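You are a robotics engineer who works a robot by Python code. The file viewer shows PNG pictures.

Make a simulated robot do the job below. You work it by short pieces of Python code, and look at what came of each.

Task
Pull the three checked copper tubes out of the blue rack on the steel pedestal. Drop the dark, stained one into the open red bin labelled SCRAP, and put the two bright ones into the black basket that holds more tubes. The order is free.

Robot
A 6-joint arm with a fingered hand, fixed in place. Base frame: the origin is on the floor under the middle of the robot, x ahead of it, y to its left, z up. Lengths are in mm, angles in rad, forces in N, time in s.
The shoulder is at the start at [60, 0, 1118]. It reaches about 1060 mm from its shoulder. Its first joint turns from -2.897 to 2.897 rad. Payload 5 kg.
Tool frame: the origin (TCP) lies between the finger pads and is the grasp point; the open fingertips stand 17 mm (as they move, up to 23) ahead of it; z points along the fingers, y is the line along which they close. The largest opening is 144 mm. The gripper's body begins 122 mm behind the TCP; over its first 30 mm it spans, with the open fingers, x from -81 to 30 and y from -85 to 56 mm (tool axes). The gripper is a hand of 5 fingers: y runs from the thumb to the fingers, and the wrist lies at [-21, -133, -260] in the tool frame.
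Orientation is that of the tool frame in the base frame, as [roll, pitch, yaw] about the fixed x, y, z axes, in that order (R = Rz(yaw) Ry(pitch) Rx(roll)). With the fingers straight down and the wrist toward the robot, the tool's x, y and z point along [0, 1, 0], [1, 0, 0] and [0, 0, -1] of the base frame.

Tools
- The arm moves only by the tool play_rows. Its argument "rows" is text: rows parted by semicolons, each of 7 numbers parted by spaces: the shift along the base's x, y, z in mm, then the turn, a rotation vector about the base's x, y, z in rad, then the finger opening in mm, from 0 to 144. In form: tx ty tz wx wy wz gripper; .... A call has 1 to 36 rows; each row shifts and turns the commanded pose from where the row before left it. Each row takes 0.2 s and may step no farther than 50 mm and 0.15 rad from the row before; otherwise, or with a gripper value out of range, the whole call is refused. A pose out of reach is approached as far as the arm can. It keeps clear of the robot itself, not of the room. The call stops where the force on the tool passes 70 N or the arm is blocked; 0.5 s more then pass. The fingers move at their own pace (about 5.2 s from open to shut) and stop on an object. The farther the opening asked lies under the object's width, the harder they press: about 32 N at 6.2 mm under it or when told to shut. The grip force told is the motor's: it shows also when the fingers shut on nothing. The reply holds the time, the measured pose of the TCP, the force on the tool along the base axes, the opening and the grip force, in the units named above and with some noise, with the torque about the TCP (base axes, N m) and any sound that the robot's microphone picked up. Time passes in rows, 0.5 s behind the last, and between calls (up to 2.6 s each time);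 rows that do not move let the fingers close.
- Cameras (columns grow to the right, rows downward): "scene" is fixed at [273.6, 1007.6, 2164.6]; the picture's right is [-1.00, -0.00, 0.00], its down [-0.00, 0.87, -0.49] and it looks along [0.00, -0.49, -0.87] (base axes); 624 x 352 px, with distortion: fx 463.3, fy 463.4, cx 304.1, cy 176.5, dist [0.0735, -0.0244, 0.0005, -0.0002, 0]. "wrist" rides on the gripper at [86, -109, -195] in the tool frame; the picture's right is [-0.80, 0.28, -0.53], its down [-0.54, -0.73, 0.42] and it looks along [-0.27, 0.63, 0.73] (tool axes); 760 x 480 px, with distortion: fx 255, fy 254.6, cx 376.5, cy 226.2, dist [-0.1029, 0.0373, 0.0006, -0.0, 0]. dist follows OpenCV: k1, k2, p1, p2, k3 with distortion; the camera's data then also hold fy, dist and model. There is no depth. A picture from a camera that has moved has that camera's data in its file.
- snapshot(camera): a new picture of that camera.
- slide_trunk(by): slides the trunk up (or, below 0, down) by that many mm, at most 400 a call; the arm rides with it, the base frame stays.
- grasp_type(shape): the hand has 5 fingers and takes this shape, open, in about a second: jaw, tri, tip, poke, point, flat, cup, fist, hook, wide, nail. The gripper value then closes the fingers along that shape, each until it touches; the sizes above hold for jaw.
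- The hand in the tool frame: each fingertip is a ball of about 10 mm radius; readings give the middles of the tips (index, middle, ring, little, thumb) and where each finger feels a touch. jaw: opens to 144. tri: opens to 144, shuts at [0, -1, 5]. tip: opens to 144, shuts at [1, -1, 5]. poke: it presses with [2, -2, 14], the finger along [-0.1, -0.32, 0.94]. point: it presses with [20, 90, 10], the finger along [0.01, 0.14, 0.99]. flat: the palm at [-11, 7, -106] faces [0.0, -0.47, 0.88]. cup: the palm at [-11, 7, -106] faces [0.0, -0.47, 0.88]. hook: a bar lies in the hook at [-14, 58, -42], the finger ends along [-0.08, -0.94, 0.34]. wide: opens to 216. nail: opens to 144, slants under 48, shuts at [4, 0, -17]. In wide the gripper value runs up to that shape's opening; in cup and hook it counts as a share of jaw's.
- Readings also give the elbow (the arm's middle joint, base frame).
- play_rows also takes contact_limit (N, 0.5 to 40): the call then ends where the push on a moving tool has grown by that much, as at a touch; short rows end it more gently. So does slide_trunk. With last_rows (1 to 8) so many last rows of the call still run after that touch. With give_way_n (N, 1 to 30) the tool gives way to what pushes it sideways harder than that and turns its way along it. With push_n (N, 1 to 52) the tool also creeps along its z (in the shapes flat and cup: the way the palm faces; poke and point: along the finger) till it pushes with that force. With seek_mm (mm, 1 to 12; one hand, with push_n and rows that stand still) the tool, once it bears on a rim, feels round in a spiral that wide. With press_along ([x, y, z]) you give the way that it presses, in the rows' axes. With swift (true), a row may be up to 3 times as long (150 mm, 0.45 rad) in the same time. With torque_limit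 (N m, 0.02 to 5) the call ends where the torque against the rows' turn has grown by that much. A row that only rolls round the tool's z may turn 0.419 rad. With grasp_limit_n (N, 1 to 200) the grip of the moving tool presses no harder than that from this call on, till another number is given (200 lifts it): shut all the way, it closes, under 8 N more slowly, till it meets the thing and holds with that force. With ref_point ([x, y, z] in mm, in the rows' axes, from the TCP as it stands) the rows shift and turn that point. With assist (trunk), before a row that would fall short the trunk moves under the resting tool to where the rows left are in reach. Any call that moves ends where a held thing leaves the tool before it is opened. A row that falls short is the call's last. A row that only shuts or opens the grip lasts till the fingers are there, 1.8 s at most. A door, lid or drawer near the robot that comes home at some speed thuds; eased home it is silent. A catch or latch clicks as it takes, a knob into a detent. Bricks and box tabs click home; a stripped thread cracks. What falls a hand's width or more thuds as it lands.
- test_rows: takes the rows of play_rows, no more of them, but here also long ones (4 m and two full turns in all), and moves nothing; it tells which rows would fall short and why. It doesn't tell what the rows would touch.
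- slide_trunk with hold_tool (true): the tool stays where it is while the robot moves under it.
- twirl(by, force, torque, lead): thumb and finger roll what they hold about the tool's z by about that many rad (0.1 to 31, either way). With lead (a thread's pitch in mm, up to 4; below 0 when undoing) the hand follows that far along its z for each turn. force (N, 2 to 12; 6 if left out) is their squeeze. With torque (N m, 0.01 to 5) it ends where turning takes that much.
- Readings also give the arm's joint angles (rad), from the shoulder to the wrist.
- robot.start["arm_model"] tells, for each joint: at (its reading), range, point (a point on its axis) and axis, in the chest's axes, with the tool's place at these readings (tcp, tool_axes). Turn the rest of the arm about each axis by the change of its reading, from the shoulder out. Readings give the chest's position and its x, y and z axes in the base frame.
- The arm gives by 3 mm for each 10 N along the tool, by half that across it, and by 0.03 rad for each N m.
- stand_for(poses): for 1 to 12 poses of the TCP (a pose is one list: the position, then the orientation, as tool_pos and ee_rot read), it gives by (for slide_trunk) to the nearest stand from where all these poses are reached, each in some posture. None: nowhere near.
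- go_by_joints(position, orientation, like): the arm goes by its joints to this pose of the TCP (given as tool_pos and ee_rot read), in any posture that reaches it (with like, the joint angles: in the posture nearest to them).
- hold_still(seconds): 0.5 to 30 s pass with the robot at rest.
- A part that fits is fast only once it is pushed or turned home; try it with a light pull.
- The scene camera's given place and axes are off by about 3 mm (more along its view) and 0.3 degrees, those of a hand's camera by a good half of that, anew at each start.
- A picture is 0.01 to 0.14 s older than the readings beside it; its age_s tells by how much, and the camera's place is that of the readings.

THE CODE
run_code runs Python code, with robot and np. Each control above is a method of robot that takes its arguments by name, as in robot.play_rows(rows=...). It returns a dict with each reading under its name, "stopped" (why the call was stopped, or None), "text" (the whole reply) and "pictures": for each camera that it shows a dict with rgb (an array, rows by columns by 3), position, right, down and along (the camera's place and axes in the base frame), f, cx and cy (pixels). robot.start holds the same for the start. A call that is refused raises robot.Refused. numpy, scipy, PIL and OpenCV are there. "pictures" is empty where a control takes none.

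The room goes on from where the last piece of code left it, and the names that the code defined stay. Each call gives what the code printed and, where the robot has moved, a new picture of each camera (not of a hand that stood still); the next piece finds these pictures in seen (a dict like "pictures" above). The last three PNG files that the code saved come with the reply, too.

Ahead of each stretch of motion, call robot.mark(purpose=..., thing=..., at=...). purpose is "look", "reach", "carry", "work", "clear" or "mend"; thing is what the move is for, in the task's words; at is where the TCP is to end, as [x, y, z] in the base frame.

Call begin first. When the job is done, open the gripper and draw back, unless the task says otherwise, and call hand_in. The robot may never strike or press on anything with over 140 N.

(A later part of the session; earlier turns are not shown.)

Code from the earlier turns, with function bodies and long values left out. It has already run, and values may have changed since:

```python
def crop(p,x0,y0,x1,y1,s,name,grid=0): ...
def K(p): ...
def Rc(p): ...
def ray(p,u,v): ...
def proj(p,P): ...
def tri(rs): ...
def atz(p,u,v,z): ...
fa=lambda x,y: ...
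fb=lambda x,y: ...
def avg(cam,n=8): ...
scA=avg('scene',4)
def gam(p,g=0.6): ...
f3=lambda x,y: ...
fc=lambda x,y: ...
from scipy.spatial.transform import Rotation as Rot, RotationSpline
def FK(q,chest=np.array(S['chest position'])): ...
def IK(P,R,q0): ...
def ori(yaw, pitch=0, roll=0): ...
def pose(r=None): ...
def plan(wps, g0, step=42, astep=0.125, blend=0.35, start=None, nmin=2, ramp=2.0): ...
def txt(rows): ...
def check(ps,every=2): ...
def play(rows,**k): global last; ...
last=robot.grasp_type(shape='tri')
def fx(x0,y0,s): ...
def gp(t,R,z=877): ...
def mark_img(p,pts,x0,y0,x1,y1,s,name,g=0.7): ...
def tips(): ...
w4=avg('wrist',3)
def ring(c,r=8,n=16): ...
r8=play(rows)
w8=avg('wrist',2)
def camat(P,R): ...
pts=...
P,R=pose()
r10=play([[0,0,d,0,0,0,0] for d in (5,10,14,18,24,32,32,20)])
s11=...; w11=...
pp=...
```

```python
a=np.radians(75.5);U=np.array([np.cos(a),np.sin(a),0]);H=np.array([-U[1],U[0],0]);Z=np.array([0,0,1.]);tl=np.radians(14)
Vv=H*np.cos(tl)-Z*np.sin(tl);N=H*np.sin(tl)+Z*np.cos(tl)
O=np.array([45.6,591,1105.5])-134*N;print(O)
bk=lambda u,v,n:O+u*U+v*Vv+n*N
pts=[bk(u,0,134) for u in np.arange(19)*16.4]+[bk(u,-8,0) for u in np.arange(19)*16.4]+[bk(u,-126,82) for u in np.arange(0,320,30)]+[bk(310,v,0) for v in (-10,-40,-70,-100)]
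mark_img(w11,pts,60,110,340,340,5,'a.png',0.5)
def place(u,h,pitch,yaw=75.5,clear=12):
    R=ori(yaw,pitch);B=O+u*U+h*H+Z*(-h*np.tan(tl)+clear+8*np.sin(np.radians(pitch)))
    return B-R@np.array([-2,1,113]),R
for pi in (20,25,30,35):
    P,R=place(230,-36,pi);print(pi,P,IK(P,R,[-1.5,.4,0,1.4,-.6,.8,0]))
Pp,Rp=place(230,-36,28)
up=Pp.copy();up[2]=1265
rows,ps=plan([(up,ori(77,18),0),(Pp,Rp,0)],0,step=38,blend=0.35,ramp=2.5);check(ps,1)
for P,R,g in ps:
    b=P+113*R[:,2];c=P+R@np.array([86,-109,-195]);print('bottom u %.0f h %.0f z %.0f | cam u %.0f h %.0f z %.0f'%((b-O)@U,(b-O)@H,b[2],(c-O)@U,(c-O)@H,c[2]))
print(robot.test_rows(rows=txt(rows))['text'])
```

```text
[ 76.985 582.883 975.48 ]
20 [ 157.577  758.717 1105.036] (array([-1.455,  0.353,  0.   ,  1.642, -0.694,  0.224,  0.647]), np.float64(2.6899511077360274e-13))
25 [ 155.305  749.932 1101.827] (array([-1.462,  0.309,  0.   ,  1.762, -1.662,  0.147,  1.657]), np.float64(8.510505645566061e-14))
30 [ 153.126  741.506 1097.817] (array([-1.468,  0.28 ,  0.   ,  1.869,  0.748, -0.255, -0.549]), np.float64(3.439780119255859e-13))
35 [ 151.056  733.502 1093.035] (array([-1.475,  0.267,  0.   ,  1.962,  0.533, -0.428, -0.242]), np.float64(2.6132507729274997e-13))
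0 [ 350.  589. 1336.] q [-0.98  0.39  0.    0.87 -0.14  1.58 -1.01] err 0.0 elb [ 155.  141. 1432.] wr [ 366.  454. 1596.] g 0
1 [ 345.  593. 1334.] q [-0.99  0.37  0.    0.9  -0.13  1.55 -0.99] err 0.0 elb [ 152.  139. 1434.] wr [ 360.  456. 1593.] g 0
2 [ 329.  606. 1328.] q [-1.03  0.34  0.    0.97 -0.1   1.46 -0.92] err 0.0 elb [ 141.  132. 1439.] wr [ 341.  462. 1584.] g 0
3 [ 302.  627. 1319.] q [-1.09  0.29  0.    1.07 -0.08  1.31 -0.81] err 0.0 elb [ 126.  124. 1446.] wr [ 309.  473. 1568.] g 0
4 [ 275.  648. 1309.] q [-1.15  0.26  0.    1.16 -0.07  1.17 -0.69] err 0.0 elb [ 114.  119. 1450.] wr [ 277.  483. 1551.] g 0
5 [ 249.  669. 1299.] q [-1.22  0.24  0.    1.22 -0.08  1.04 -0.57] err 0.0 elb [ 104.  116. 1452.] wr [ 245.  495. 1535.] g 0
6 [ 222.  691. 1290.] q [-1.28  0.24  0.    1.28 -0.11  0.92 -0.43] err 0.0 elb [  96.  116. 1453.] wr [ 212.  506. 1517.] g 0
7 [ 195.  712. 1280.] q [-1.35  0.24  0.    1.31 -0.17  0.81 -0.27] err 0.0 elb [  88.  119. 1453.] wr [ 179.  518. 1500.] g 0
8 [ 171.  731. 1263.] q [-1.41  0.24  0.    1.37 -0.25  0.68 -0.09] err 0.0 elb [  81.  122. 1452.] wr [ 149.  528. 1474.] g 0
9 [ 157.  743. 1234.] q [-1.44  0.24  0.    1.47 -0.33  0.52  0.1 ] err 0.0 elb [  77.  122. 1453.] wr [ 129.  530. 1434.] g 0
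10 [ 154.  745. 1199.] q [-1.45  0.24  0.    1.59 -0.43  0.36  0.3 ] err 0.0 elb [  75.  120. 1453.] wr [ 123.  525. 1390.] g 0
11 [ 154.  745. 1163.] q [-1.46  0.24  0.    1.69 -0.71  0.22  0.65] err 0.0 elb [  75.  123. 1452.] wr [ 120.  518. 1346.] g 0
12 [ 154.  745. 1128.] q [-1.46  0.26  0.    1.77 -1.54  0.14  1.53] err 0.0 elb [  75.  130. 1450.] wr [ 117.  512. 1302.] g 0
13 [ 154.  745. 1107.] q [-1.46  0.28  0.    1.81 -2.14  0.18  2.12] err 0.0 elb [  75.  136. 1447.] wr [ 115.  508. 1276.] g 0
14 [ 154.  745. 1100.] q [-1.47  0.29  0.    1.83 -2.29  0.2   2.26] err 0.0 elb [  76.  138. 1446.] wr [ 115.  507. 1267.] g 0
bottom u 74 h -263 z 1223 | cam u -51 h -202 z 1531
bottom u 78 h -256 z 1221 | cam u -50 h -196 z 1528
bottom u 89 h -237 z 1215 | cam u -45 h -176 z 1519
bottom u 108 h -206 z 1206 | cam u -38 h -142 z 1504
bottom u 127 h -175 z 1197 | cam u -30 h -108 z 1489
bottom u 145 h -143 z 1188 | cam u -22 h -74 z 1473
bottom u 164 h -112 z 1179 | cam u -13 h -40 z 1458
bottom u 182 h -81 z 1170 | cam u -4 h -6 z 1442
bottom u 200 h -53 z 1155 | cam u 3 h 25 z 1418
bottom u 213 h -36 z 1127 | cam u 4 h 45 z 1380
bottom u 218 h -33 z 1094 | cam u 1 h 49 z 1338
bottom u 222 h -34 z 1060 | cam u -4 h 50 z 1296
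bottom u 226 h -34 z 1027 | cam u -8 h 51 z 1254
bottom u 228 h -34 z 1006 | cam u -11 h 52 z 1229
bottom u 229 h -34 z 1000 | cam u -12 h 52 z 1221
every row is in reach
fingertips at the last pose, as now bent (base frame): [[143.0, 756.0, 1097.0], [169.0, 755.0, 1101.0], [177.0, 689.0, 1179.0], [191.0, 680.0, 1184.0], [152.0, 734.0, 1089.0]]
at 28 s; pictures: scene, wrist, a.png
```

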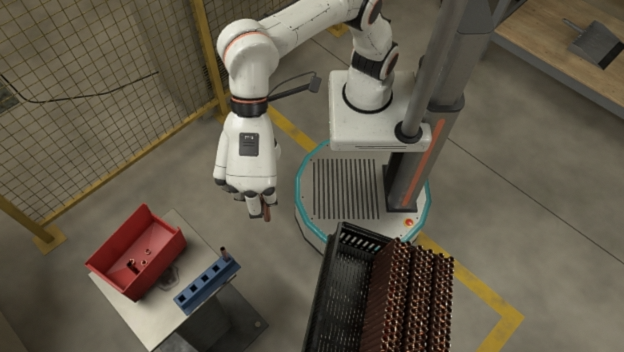

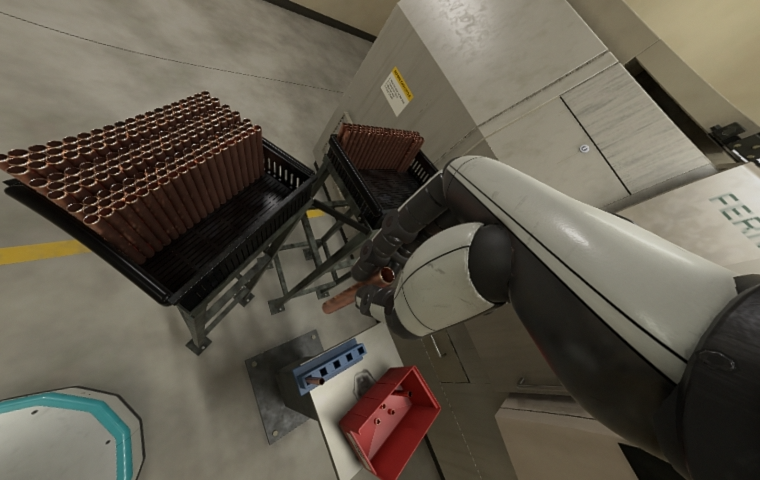

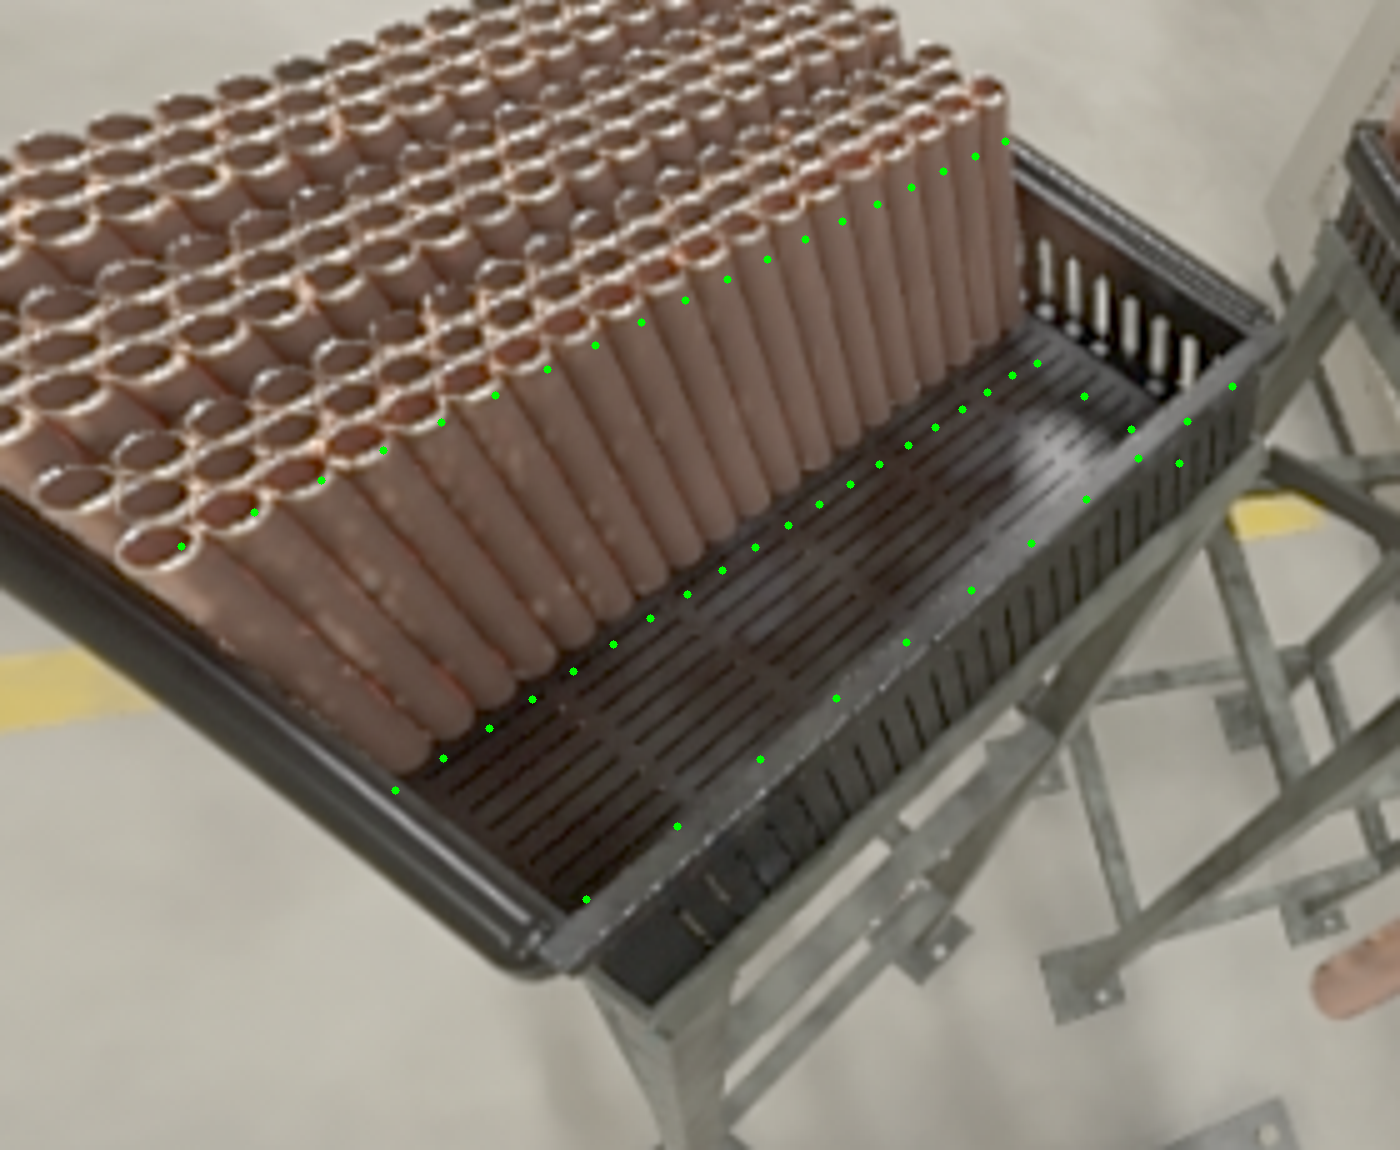

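```python
g=fx(60,110,5);h=fx(290,212,8)
wt=[(155,547),(228,511),(295,474),(357,440),(415,410),(467,380),(518,353),(567,323),(614,296),(659,270),(703,248),(745,224),(783,202),(820,181),(857,161),(893,141),(926,123),(957,106),(987,90)]
st=[(858,222),(853,268),(848,315),(843,360),(837,410),(831,460),(825,512),(819,565),(812,615),(805,668),(797,722),(790,777),(782,835),(775,895),(767,953),(759,1012),(752,1073)]
Q=[]
for a_,b_ in zip(wt,st):
    p,e=tri([ray(w11,*g(*a_)),ray(s11,*h(*b_))]);o,d=ray(w11,*g(*a_));Q.append(0.5*p+0.5*(o+d*((p-o)@d)));print(p,e)
Q=np.array(Q);co=np.polyfit(np.arange(len(Q)),Q,1);print(co,np.linalg.norm(co[0]),np.degrees(np.arctan2(co[0][1],co[0][0])))
a=np.arctan2(co[0][1],co[0][0]);U=np.array([np.cos(a),np.sin(a),0]);H=np.array([-U[1],U[0],0]);tl=np.radians(14)
Vv=H*np.cos(tl)-Z*np.sin(tl);N=H*np.sin(tl)+Z*np.cos(tl)
t0=co[1].copy();t0[2]=Q[:,2].mean();O=t0-134*N;print(O)
pt=np.linalg.norm(co[0])
pts=[bk(u,0,134) for u in np.arange(19)*pt]+[bk(u,-8,0) for u in np.arange(19)*pt]+[bk(u,-126,82) for u in np.arange(0,320,30)]+[bk(310,v,0) for v in (-10,-40,-70,-100)]
mark_img(w11,pts,60,110,340,340,5,'a.png',0.5)
mark_img(s11,pts,290,212,410,352,8,'b.png',0.5)
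```

```text
[  45.978  589.215 1105.925] [3.5, 3.5]
[  49.534  604.657 1107.126] [3.1, 3.1]
[  53.212  620.531 1109.52 ] [2.8, 2.8]
[  57.116  635.811 1112.466] [2.3, 2.3]
[  60.664  651.394 1113.054] [2.1, 2.1]
[  64.025  666.811 1114.267] [2.2, 2.2]
[  67.441  682.393 1114.62 ] [2.1, 2.1]
[  71.024  698.488 1116.802] [2.1, 2.1]
[  75.084  713.691 1119.591] [2.0, 2.0]
[  78.943  729.245 1121.781] [1.9, 1.9]
[  83.04   744.589 1122.947] [1.6, 1.6]
[  86.949  760.175 1125.263] [1.5, 1.5]
[  90.474  775.821 1126.256] [1.8, 1.8]
[  93.851  791.716 1127.026] [1.9, 1.9]
[  97.791  807.085 1128.855] [1.8, 1.8]
[ 101.767  822.487 1131.134] [1.6, 1.6]
[ 105.241  837.874 1132.297] [1.6, 1.6]
[[   3.757   15.581    1.632]
 [  44.412  588.668 1106.576]] 16.11080400050137 76.44518853322046
[ 75.927 581.07  989.612]
at 28 s; pictures: a.png, b.png
```

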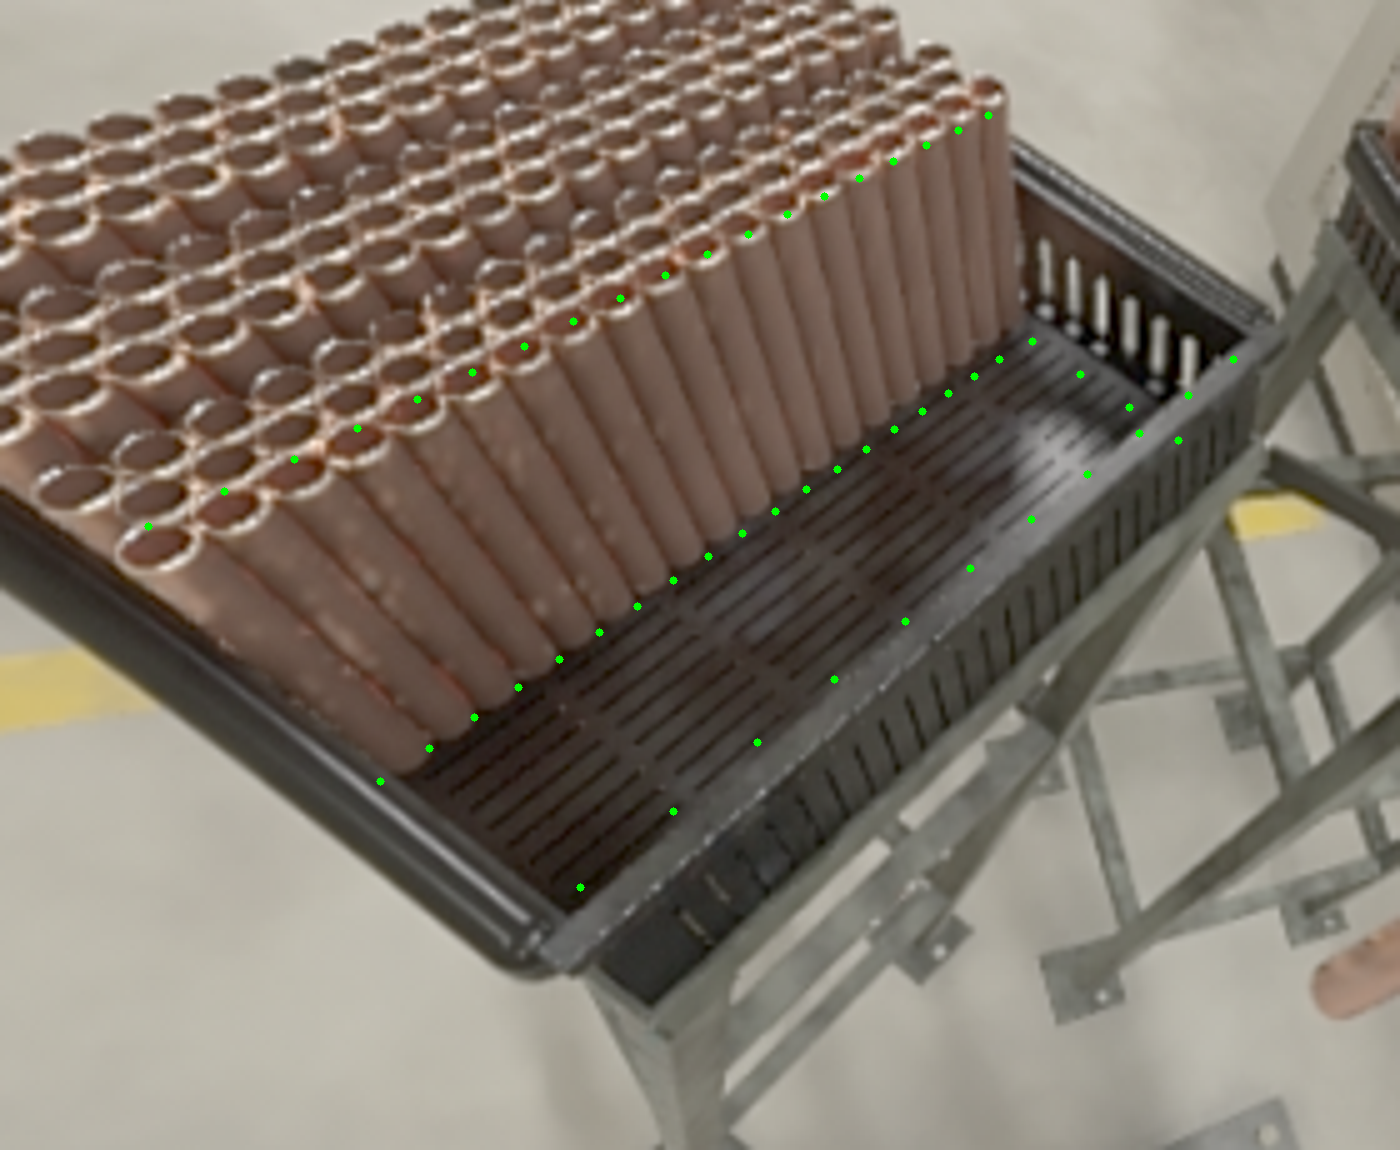

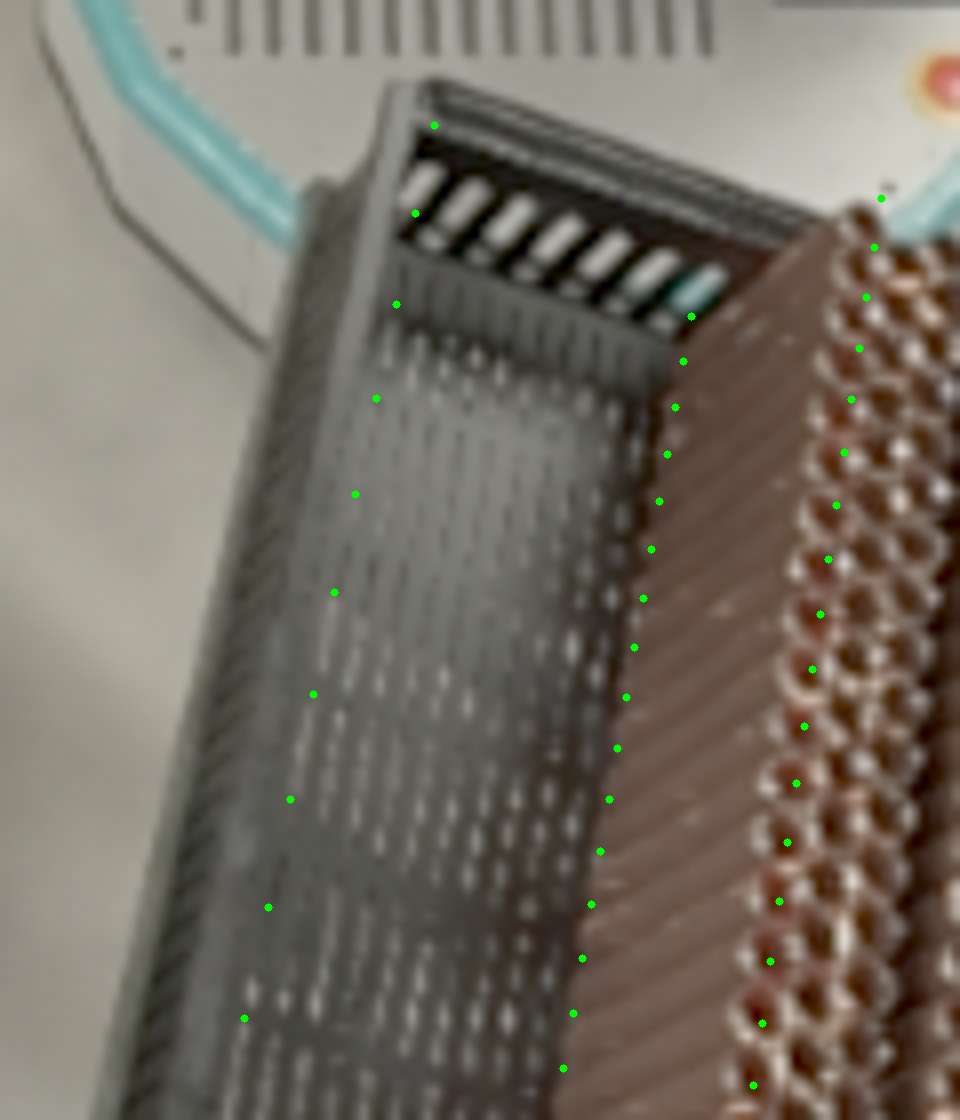

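```python
U3=co[0]/pt;V3=np.array([-107.2,27.5,-28.2]);V3-=U3*(V3@U3);V3/=np.linalg.norm(V3);N=np.cross(U3,V3);print(U3,V3,N)
O=co[1]-134*N;Bk=np.array([U3,V3,N]).T
bk=lambda u,v,n:O+Bk@np.array([u,v,n],float)
inb=lambda P:(np.array(P)-O)@Bk
pts=[bk(u,0,134) for u in np.arange(19)*pt]+[bk(u,-8,0) for u in np.arange(19)*pt]+[bk(u,-126,82) for u in np.arange(0,320,30)]+[bk(310,v,0) for v in (-10,-40,-70,-100)]
mark_img(w11,pts,60,110,340,340,5,'a.png',0.5)
print('rim corner',inb([184,539,1089]))
P,R=pose()
ax=[P+R@np.array([-2,1,z]) for z in (-20,50,100,114)]
mark_img(w11,ax,300,230,420,330,8,'b.png');mark_img(s11,ax,235,175,295,235,12,'c.png')
def oriz(yaw,zdir):
    z=np.array(zdir)/np.linalg.norm(zdir);R=ori(yaw);ax=np.cross(R[:,2],z);s=np.linalg.norm(ax)
    return Rot.from_rotvec(ax/s*np.arcsin(s)).as_matrix()@R
def place(u,v,pitch,yaw,clear=12,side=0):
    t=np.radians(pitch);R=oriz(yaw,U*np.sin(t)-Z*np.cos(t)-H*np.radians(side));B=bk(u,v,clear+3)
    return B-R@np.array([-2,1,114]),R
HP={'idx tip':[24,35,8],'idx mid':[26,62,-35],'knuck':[34,62,-90],'thumb tip':[12,-40,8],'thumb mid':[20,-75,-45],'thumb base':[34,-80,-110],'little':[-75,-10,-70],'lit2':[-82,45,-70],'cam':[100,-109,-180]}
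for yaw,pi,side in ((96,28,0),(100,28,0),(105,28,0),(100,24,0),(55,28,0),(62,28,8),(76,28,12)):
    P,R=place(235,-45,pi,yaw,0,side);print(yaw,pi,side,P,IK(P,R,[-1.5,.4,0,1.4,0,.8,0]))
    print('   ',{k:inb(P+R@np.array(v)).round().astype(int).tolist() for k,v in HP.items()})
```

```text
[0.233 0.967 0.101] [-0.936  0.251 -0.246] [-0.263 -0.038  0.964]
rim corner [ -17.269 -138.841   82.178]
96 28 0 [ 161.43   756.497 1115.057] (array([-1.362,  0.322,  0.   ,  1.724,  1.585,  0.206, -1.954]), np.float64(1.199563738868413e-12))
    {'idx tip': [217, -37, 116], 'idx mid': [223, -38, 166], 'knuck': [200, -43, 216], 'thumb tip': [155, -66, 82], 'thumb mid': [102, -79, 116], 'thumb base': [69, -81, 173], 'little': [179, -159, 155], 'lit2': [229, -152, 178], 'cam': [-4, -42, 231]}
100 28 0 [ 161.522  756.38  1115.008] (array([-1.346,  0.33 ,  0.   ,  1.707,  1.457,  0.268, -1.92 ]), np.float64(6.957822813730716e-13))
    {'idx tip': [214, -35, 115], 'idx mid': [220, -35, 165], 'knuck': [196, -40, 215], 'thumb tip': [155, -69, 81], 'thumb mid': [102, -84, 114], 'thumb base': [68, -87, 172], 'little': [183, -158, 157], 'lit2': [232, -148, 181], 'cam': [-7, -51, 227]}
105 28 0 [ 161.648  756.242 1114.952] (array([-1.328,  0.342,  0.   ,  1.681,  1.334,  0.347, -1.915]), np.float64(4.561839114777397e-13))
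    {'idx tip': [211, -33, 114], 'idx mid': [216, -31, 165], 'knuck': [192, -36, 214], 'thumb tip': [155, -72, 81], 'thumb mid': [103, -91, 113], 'thumb base': [69, -95, 170], 'little': [189, -157, 160], 'lit2': [237, -142, 184], 'cam': [-11, -63, 223]}
100 24 0 [ 163.186  763.282 1118.604] (array([-1.346,  0.366,  0.   ,  1.609,  0.949,  0.315, -1.42 ]), np.float64(4.290348964264098e-13))
    {'idx tip': [222, -35, 116], 'idx mid': [231, -35, 166], 'knuck': [211, -40, 218], 'thumb tip': [161, -70, 87], 'thumb mid': [111, -86, 123], 'thumb base': [81, -90, 183], 'little': [196, -159, 161], 'lit2': [246, -148, 180], 'cam': [9, -55, 243]}
55 28 0 [ 161.064  757.868 1115.72 ] (array([-1.541,  0.329,  0.   ,  1.729, -1.653,  0.469,  1.818]), np.float64(2.736546989468447e-13))
    {'idx tip': [233, -62, 116], 'idx mid': [241, -82, 162], 'knuck': [223, -87, 214], 'thumb tip': [164, -39, 93], 'thumb mid': [117, -29, 135], 'thumb base': [93, -29, 197], 'little': [131, -146, 139], 'lit2': [176, -176, 150], 'cam': [64, 25, 276]}
62 28 8 [ 145.898  761.884 1114.326] (array([-1.597,  0.353,  0.   ,  1.711, -1.744,  0.553,  1.679]), np.float64(3.298657118296988e-13))
    {'idx tip': [232, -41, 117], 'idx mid': [241, -51, 166], 'knuck': [222, -48, 219], 'thumb tip': [162, -29, 90], 'thumb mid': [113, -16, 129], 'thumb base': [88, -7, 190], 'little': [138, -128, 155], 'lit2': [185, -151, 172], 'cam': [52, 58, 258]}
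76 28 12 [ 138.779  763.797 1112.812] (array([-1.579,  0.345,  0.   ,  1.714, -1.759,  0.417,  1.502]), np.float64(4.1581148751566253e-13))
    {'idx tip': [228, -23, 115], 'idx mid': [238, -24, 165], 'knuck': [218, -17, 216], 'thumb tip': [158, -32, 87], 'thumb mid': [106, -23, 124], 'thumb base': [78, -11, 183], 'little': [154, -122, 167], 'lit2': [205, -132, 187], 'cam': [28, 55, 240]}
at 28 s; pictures: a.png, b.png, c.png
```

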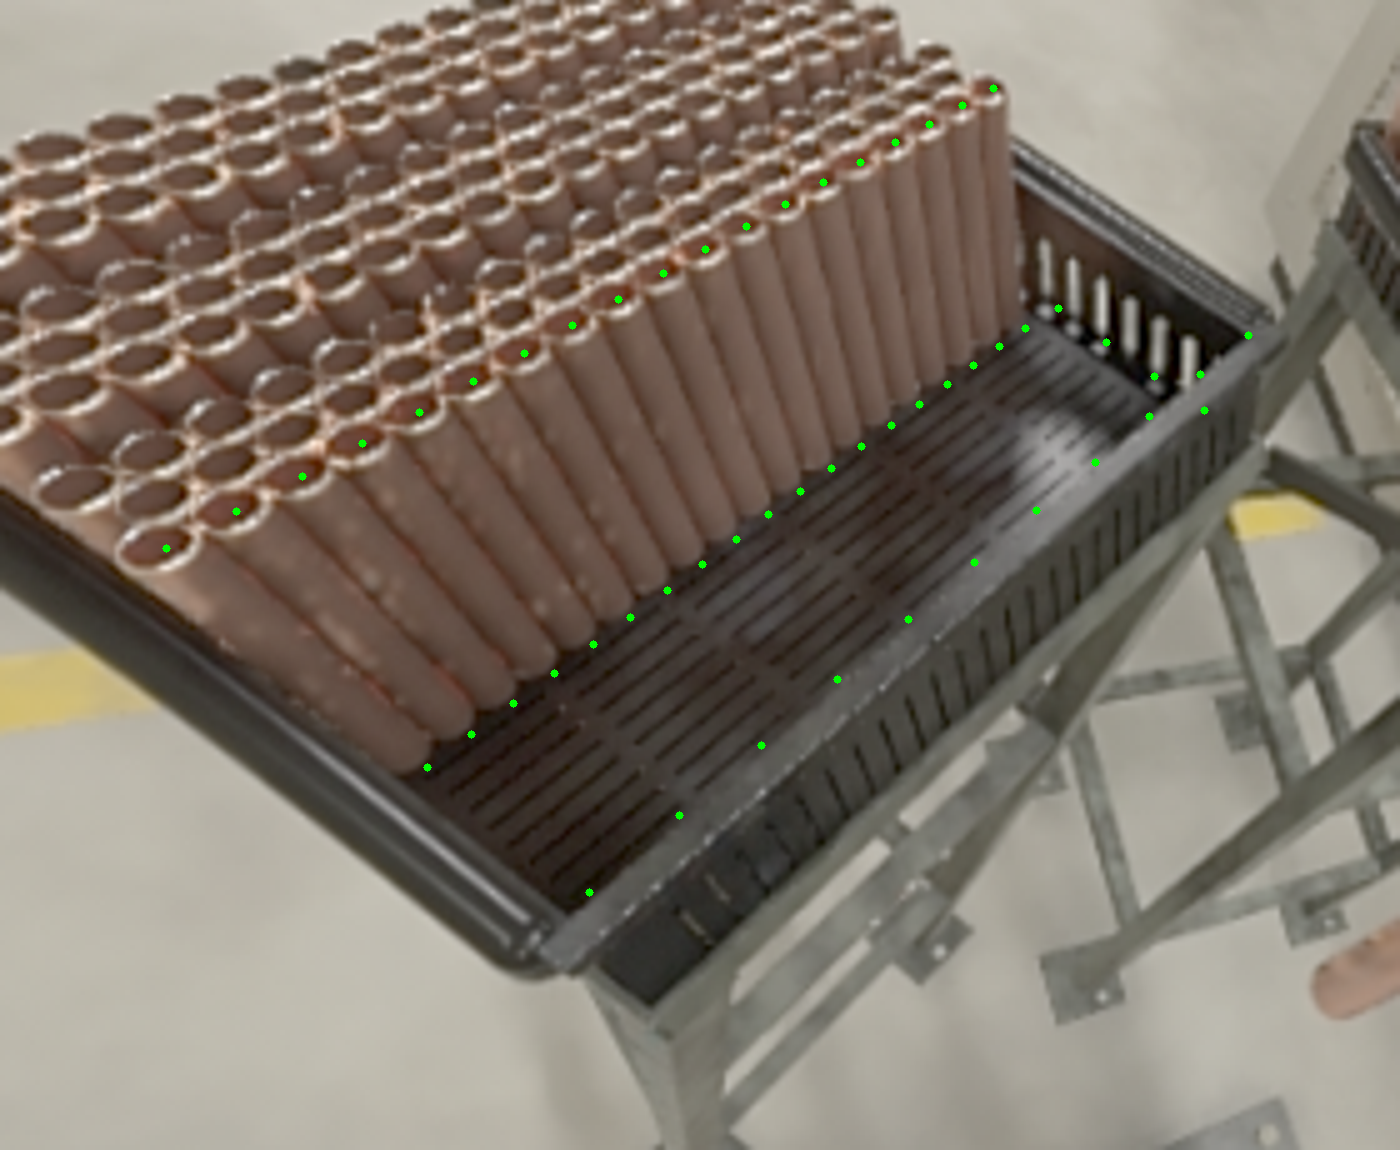

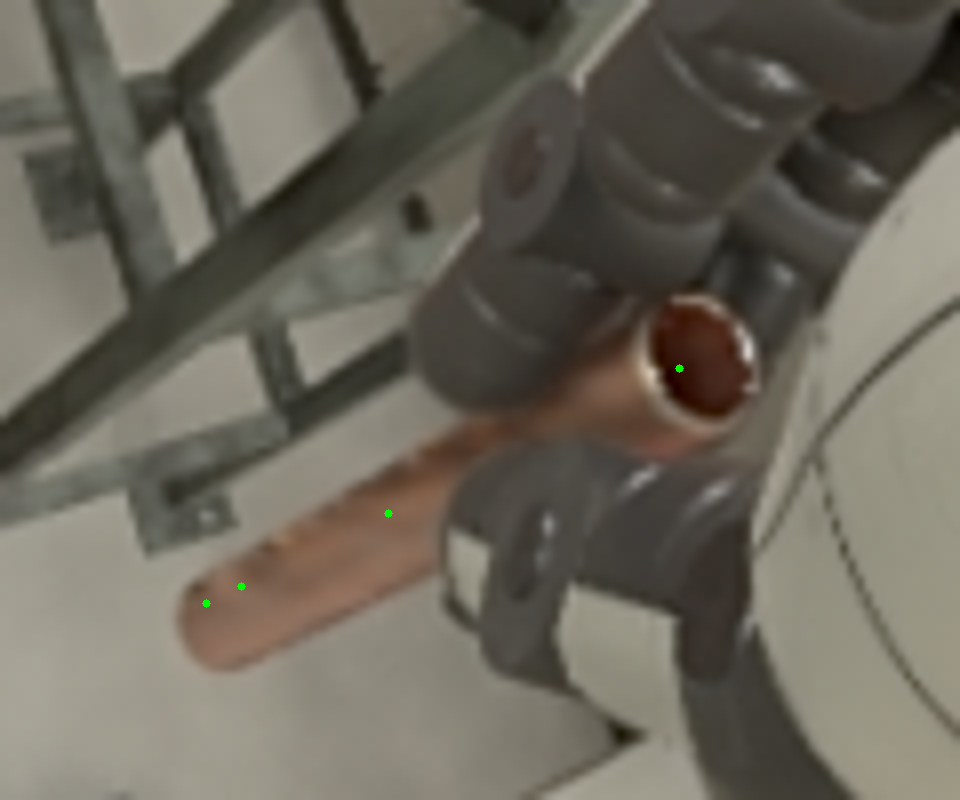

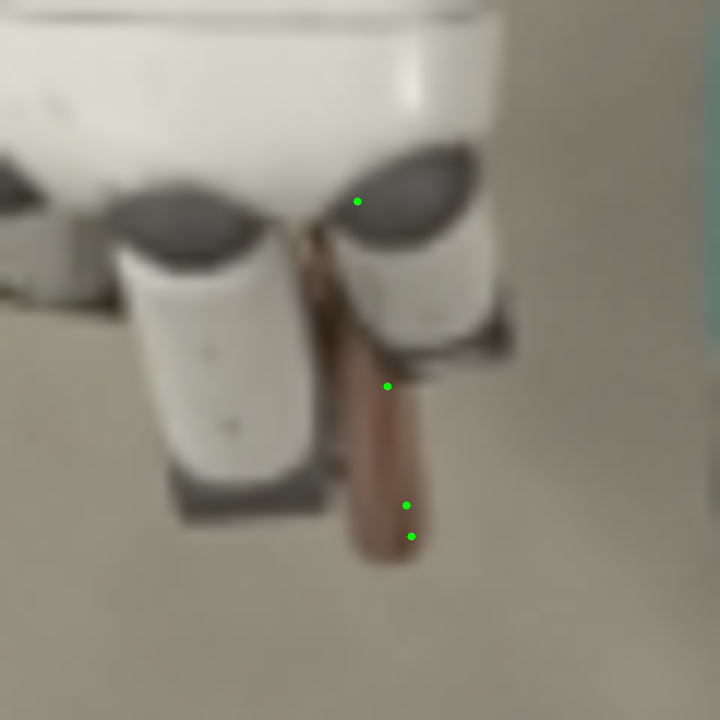

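```python
Pp,Rp=place(225,-38,25,105,14)
up=Pp.copy();up[2]=1275
rows,ps=plan([(up,place(225,-38,17,101)[1],0),(Pp,Rp,0)],0,step=36,blend=0.35,ramp=2.5);check(ps,1)
ok=True
for P,R,g_ in ps:
    b=inb(P+114*R[:,2]);print(b.round())
    if -160<b[1]<-105 and b[2]<110: ok=False
t=robot.test_rows(rows=txt(rows))['text'];print(t,ok)
if ok and t.startswith('every'):
    robot.mark(purpose='carry',thing='first bright copper tube into the fuller black basket',at=(Pp-[0,0,14]).round().tolist())
    r12=play(rows)
    w12=avg('wrist',3);s12=avg('scene',2)
    P,R=pose();b=inb(P+R@np.array([-4,0,114]));print(b)
    pts=[bk(u,0,134) for u in np.arange(19)*pt]+[bk(u,-8,0) for u in np.arange(19)*pt]+[bk(*b),bk(b[0],b[1],0)]
    mark_img(w12,pts,150,150,450,450,4,'a.png',0.5)
```

```text
0 [ 350.  589. 1336.] q [-0.98  0.39  0.    0.87 -0.14  1.58 -1.01] err 0.0 elb [ 155.  141. 1432.] wr [ 366.  454. 1596.] g 0
1 [ 345.  593. 1334.] q [-0.99  0.38  0.    0.89 -0.13  1.56 -1.01] err 0.0 elb [ 153.  140. 1433.] wr [ 361.  457. 1593.] g 0
2 [ 329.  606. 1330.] q [-1.02  0.36  0.    0.94 -0.1   1.49 -0.98] err 0.0 elb [ 145.  137. 1436.] wr [ 346.  464. 1586.] g 0
3 [ 304.  627. 1322.] q [-1.07  0.33  0.    1.   -0.06  1.39 -0.95] err 0.0 elb [ 134.  135. 1440.] wr [ 321.  477. 1573.] g 0
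4 [ 278.  648. 1314.] q [-1.12  0.32  0.    1.06 -0.02  1.29 -0.92] err 0.0 elb [ 125.  134. 1442.] wr [ 297.  490. 1560.] g 0
5 [ 252.  669. 1306.] q [-1.17  0.31  0.    1.1   0.01  1.19 -0.89] err 0.0 elb [ 118.  135. 1443.] wr [ 273.  503. 1546.] g 0
6 [ 226.  691. 1298.] q [-1.22  0.31  0.    1.13  0.05  1.1  -0.87] err 0.0 elb [ 111.  138. 1443.] wr [ 249.  516. 1533.] g 0
7 [ 200.  712. 1290.] q [-1.27  0.32  0.    1.16  0.07  1.02 -0.85] err 0.0 elb [ 105.  143. 1442.] wr [ 225.  530. 1519.] g 0
8 [ 175.  733. 1281.] q [-1.32  0.33  0.    1.18  0.11  0.93 -0.84] err 0.0 elb [ 100.  149. 1440.] wr [ 202.  543. 1502.] g 0
9 [ 156.  748. 1258.] q [-1.35  0.33  0.    1.26  0.18  0.79 -0.86] err 0.0 elb [  95.  150. 1440.] wr [ 185.  550. 1472.] g 0
10 [ 150.  753. 1224.] q [-1.36  0.32  0.    1.37  0.31  0.65 -0.94] err 0.0 elb [  93.  146. 1442.] wr [ 180.  548. 1432.] g 0
11 [ 150.  753. 1190.] q [-1.35  0.31  0.    1.48  0.49  0.53 -1.08] err 0.0 elb [  93.  143. 1443.] wr [ 181.  542. 1392.] g 0
12 [ 150.  753. 1156.] q [-1.35  0.32  0.    1.57  0.73  0.43 -1.3 ] err 0.0 elb [  93.  145. 1442.] wr [ 181.  537. 1351.] g 0
13 [ 150.  753. 1135.] q [-1.35  0.33  0.    1.62  0.92  0.38 -1.49] err 0.0 elb [  94.  147. 1441.] wr [ 182.  534. 1327.] g 0
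14 [ 150.  753. 1128.] q [-1.35  0.33  0.    1.64  0.99  0.37 -1.56] err 0.0 elb [  95.  148. 1440.] wr [ 182.  532. 1319.] g 0
[  83. -314.  165.]
[  87. -308.  164.]
[  98. -289.  163.]
[ 116. -258.  161.]
[ 134. -227.  160.]
[ 152. -196.  158.]
[ 170. -164.  157.]
[ 188. -133.  156.]
[ 206. -102.  153.]
[219. -74. 136.]
[223. -60. 106.]
[223. -51.  74.]
[223. -43.  42.]
[223. -38.  23.]
[223. -37.  17.]
every row is in reach
fingertips at the last pose, as now bent (base frame): [[137.0, 758.0, 1122.0], [158.0, 769.0, 1131.0], [177.0, 718.0, 1218.0], [192.0, 717.0, 1226.0], [155.0, 742.0, 1119.0]] True
t: 31.0
tool_pos: [148.1, 754.2, 1127.9]
ee_rot: [2.757, 0.196, -2.926]
force: [0.5, 0.8, -0.5]
moment: [-0.01, -0.03, 0.0]
finger_gap: 3.8
finger_force: 14.3
shape: tri
fingertips: [[11.7, 4.7, 5.8], [-12.9, 12.4, 5.8], [-35.8, -6.0, -93.3], [-52.0, -7.4, -99.5], [-0.5, -14.2, 2.2]]
touch: [[5.0, 2.9, 5.2], [-7.7, 6.8, 5.2], -, -, [-1.3, -6.2, 4.1]]
joint angles: [-1.347, 0.326, 0.0, 1.634, 0.965, 0.372, -1.524]
elbow: [95.1, 145.7, 1439.5]
joints allow a turn about the tool's z of: [0.175, -1.396]
trunk travel left (down, up): [-527.0, 63.0]
chest position: [1.3, 1.6, 1117.4]
chest axes: [[1.0, 0.0, 0.0001], [0.0, 1.0, -0.0022], [-0.0001, 0.0022, 1.0]]
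[224.935 -37.417  16.232]
at 31 s; pictures: scene, wrist, a.png
```

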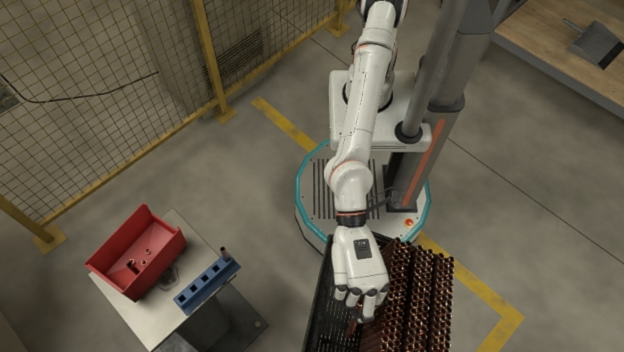

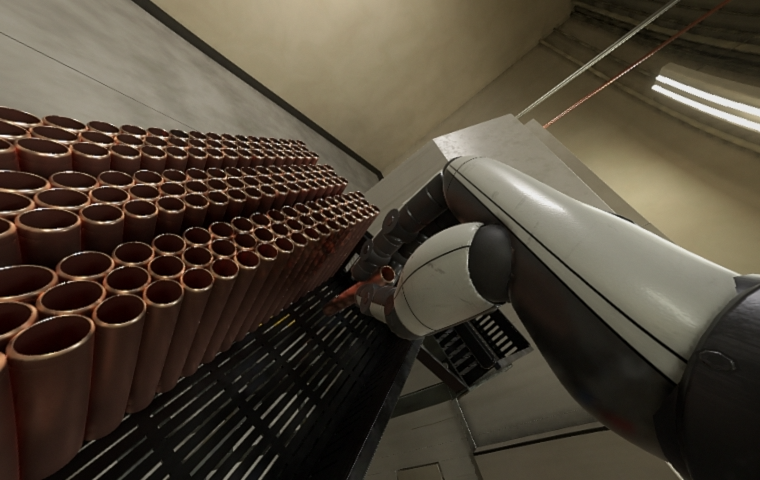

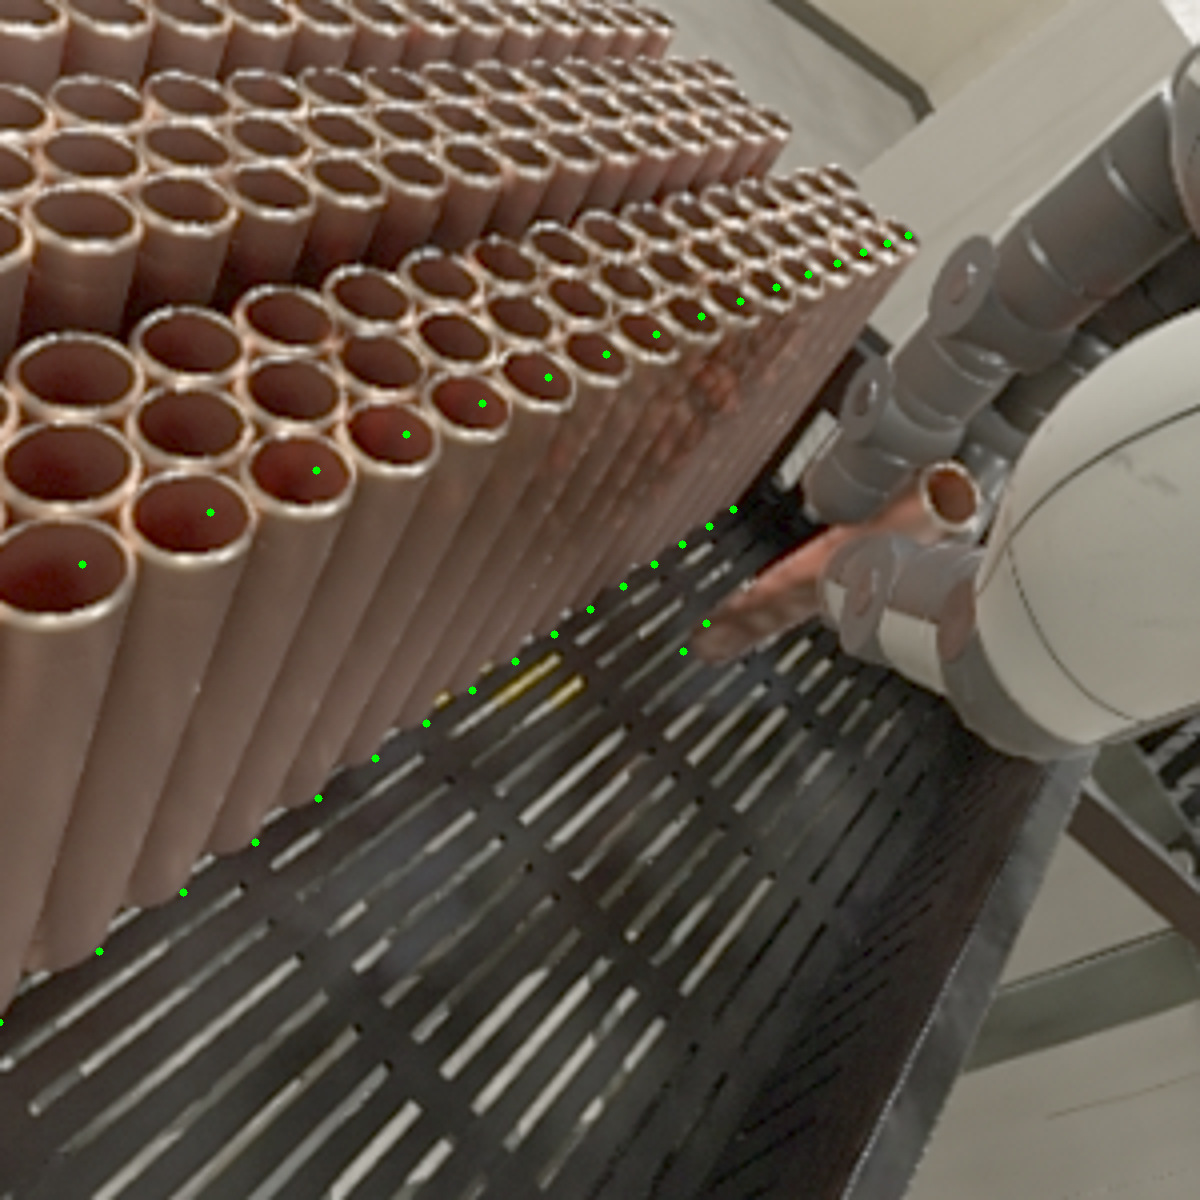

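```python
r13=play([[0,0,-d,0,0,0,0] for d in (4,4,3,2)],contact_limit=2)
P,R=pose()
E=P-45*U+80*Z-8*H
robot.mark(purpose='clear',thing='first bright copper tube in the black basket',at=E.round().tolist())
rows,ps=plan([(P-32*U+28*Z,R,38),(E,R,38)],38,step=26)
r14=play([[0,0,0,0,0,0,22]]+rows)
w14=avg('wrist',3);s14=avg('scene',2)
mark_img(w14,[],120,180,420,480,4,'a.png',0.5);mark_img(s14,[],290,212,410,352,6,'b.png',0.5)
```

```text
t: 32.3
tool_pos: [148.7, 753.5, 1116.4]
ee_rot: [2.753, 0.205, -2.925]
force: [-0.6, 0.0, -0.4]
moment: [-0.01, -0.02, -0.01]
finger_gap: 3.2
finger_force: 9.3
shape: tri
fingertips: [[11.7, 4.7, 5.8], [-12.9, 12.4, 5.8], [-35.8, -6.0, -93.3], [-52.0, -7.4, -99.5], [-0.1, -14.7, 4.2]]
touch: [[5.4, 4.0, 5.4], [-8.4, 7.3, 4.7], -, -, [-0.9, -6.1, 3.1]]
joint angles: [-1.349, 0.335, 0.0, 1.653, 1.061, 0.349, -1.62]
elbow: [93.0, 150.5, 1440.2]
joints allow a turn about the tool's z of: [0.175, -1.571]
trunk travel left (down, up): [-527.0, 63.0]
chest position: [1.3, 1.6, 1117.4]
chest axes: [[1.0, 0.0, 0.0001], [0.0, 1.0, -0.0022], [-0.0001, 0.0022, 1.0]]
t: 35.0
tool_pos: [146.1, 708.3, 1197.2]
ee_rot: [2.753, 0.205, -2.925]
force: [0.3, 0.6, 1.0]
moment: [-0.05, 0.01, 0.03]
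finger_gap: 37.4
finger_force: 0.1
shape: tri
fingertips: [[12.4, 29.2, 5.8], [-11.9, 28.5, 6.0], [-35.4, -9.7, -79.2], [-51.5, -12.0, -88.2], [0.5, -29.7, 3.6]]
joint angles: [-1.335, 0.155, 0.0, 1.689, 0.716, 0.456, -1.312]
elbow: [81.6, 88.9, 1462.5]
joints allow a turn about the tool's z of: [0.175, -1.571]
trunk travel left (down, up): [-527.0, 63.0]
chest position: [1.2, 1.4, 1117.4]
chest axes: [[1.0, 0.0, 0.0001], [0.0, 1.0, -0.0019], [-0.0001, 0.0019, 1.0]]
at 35 s; pictures: scene, wrist, a.png, b.png
```

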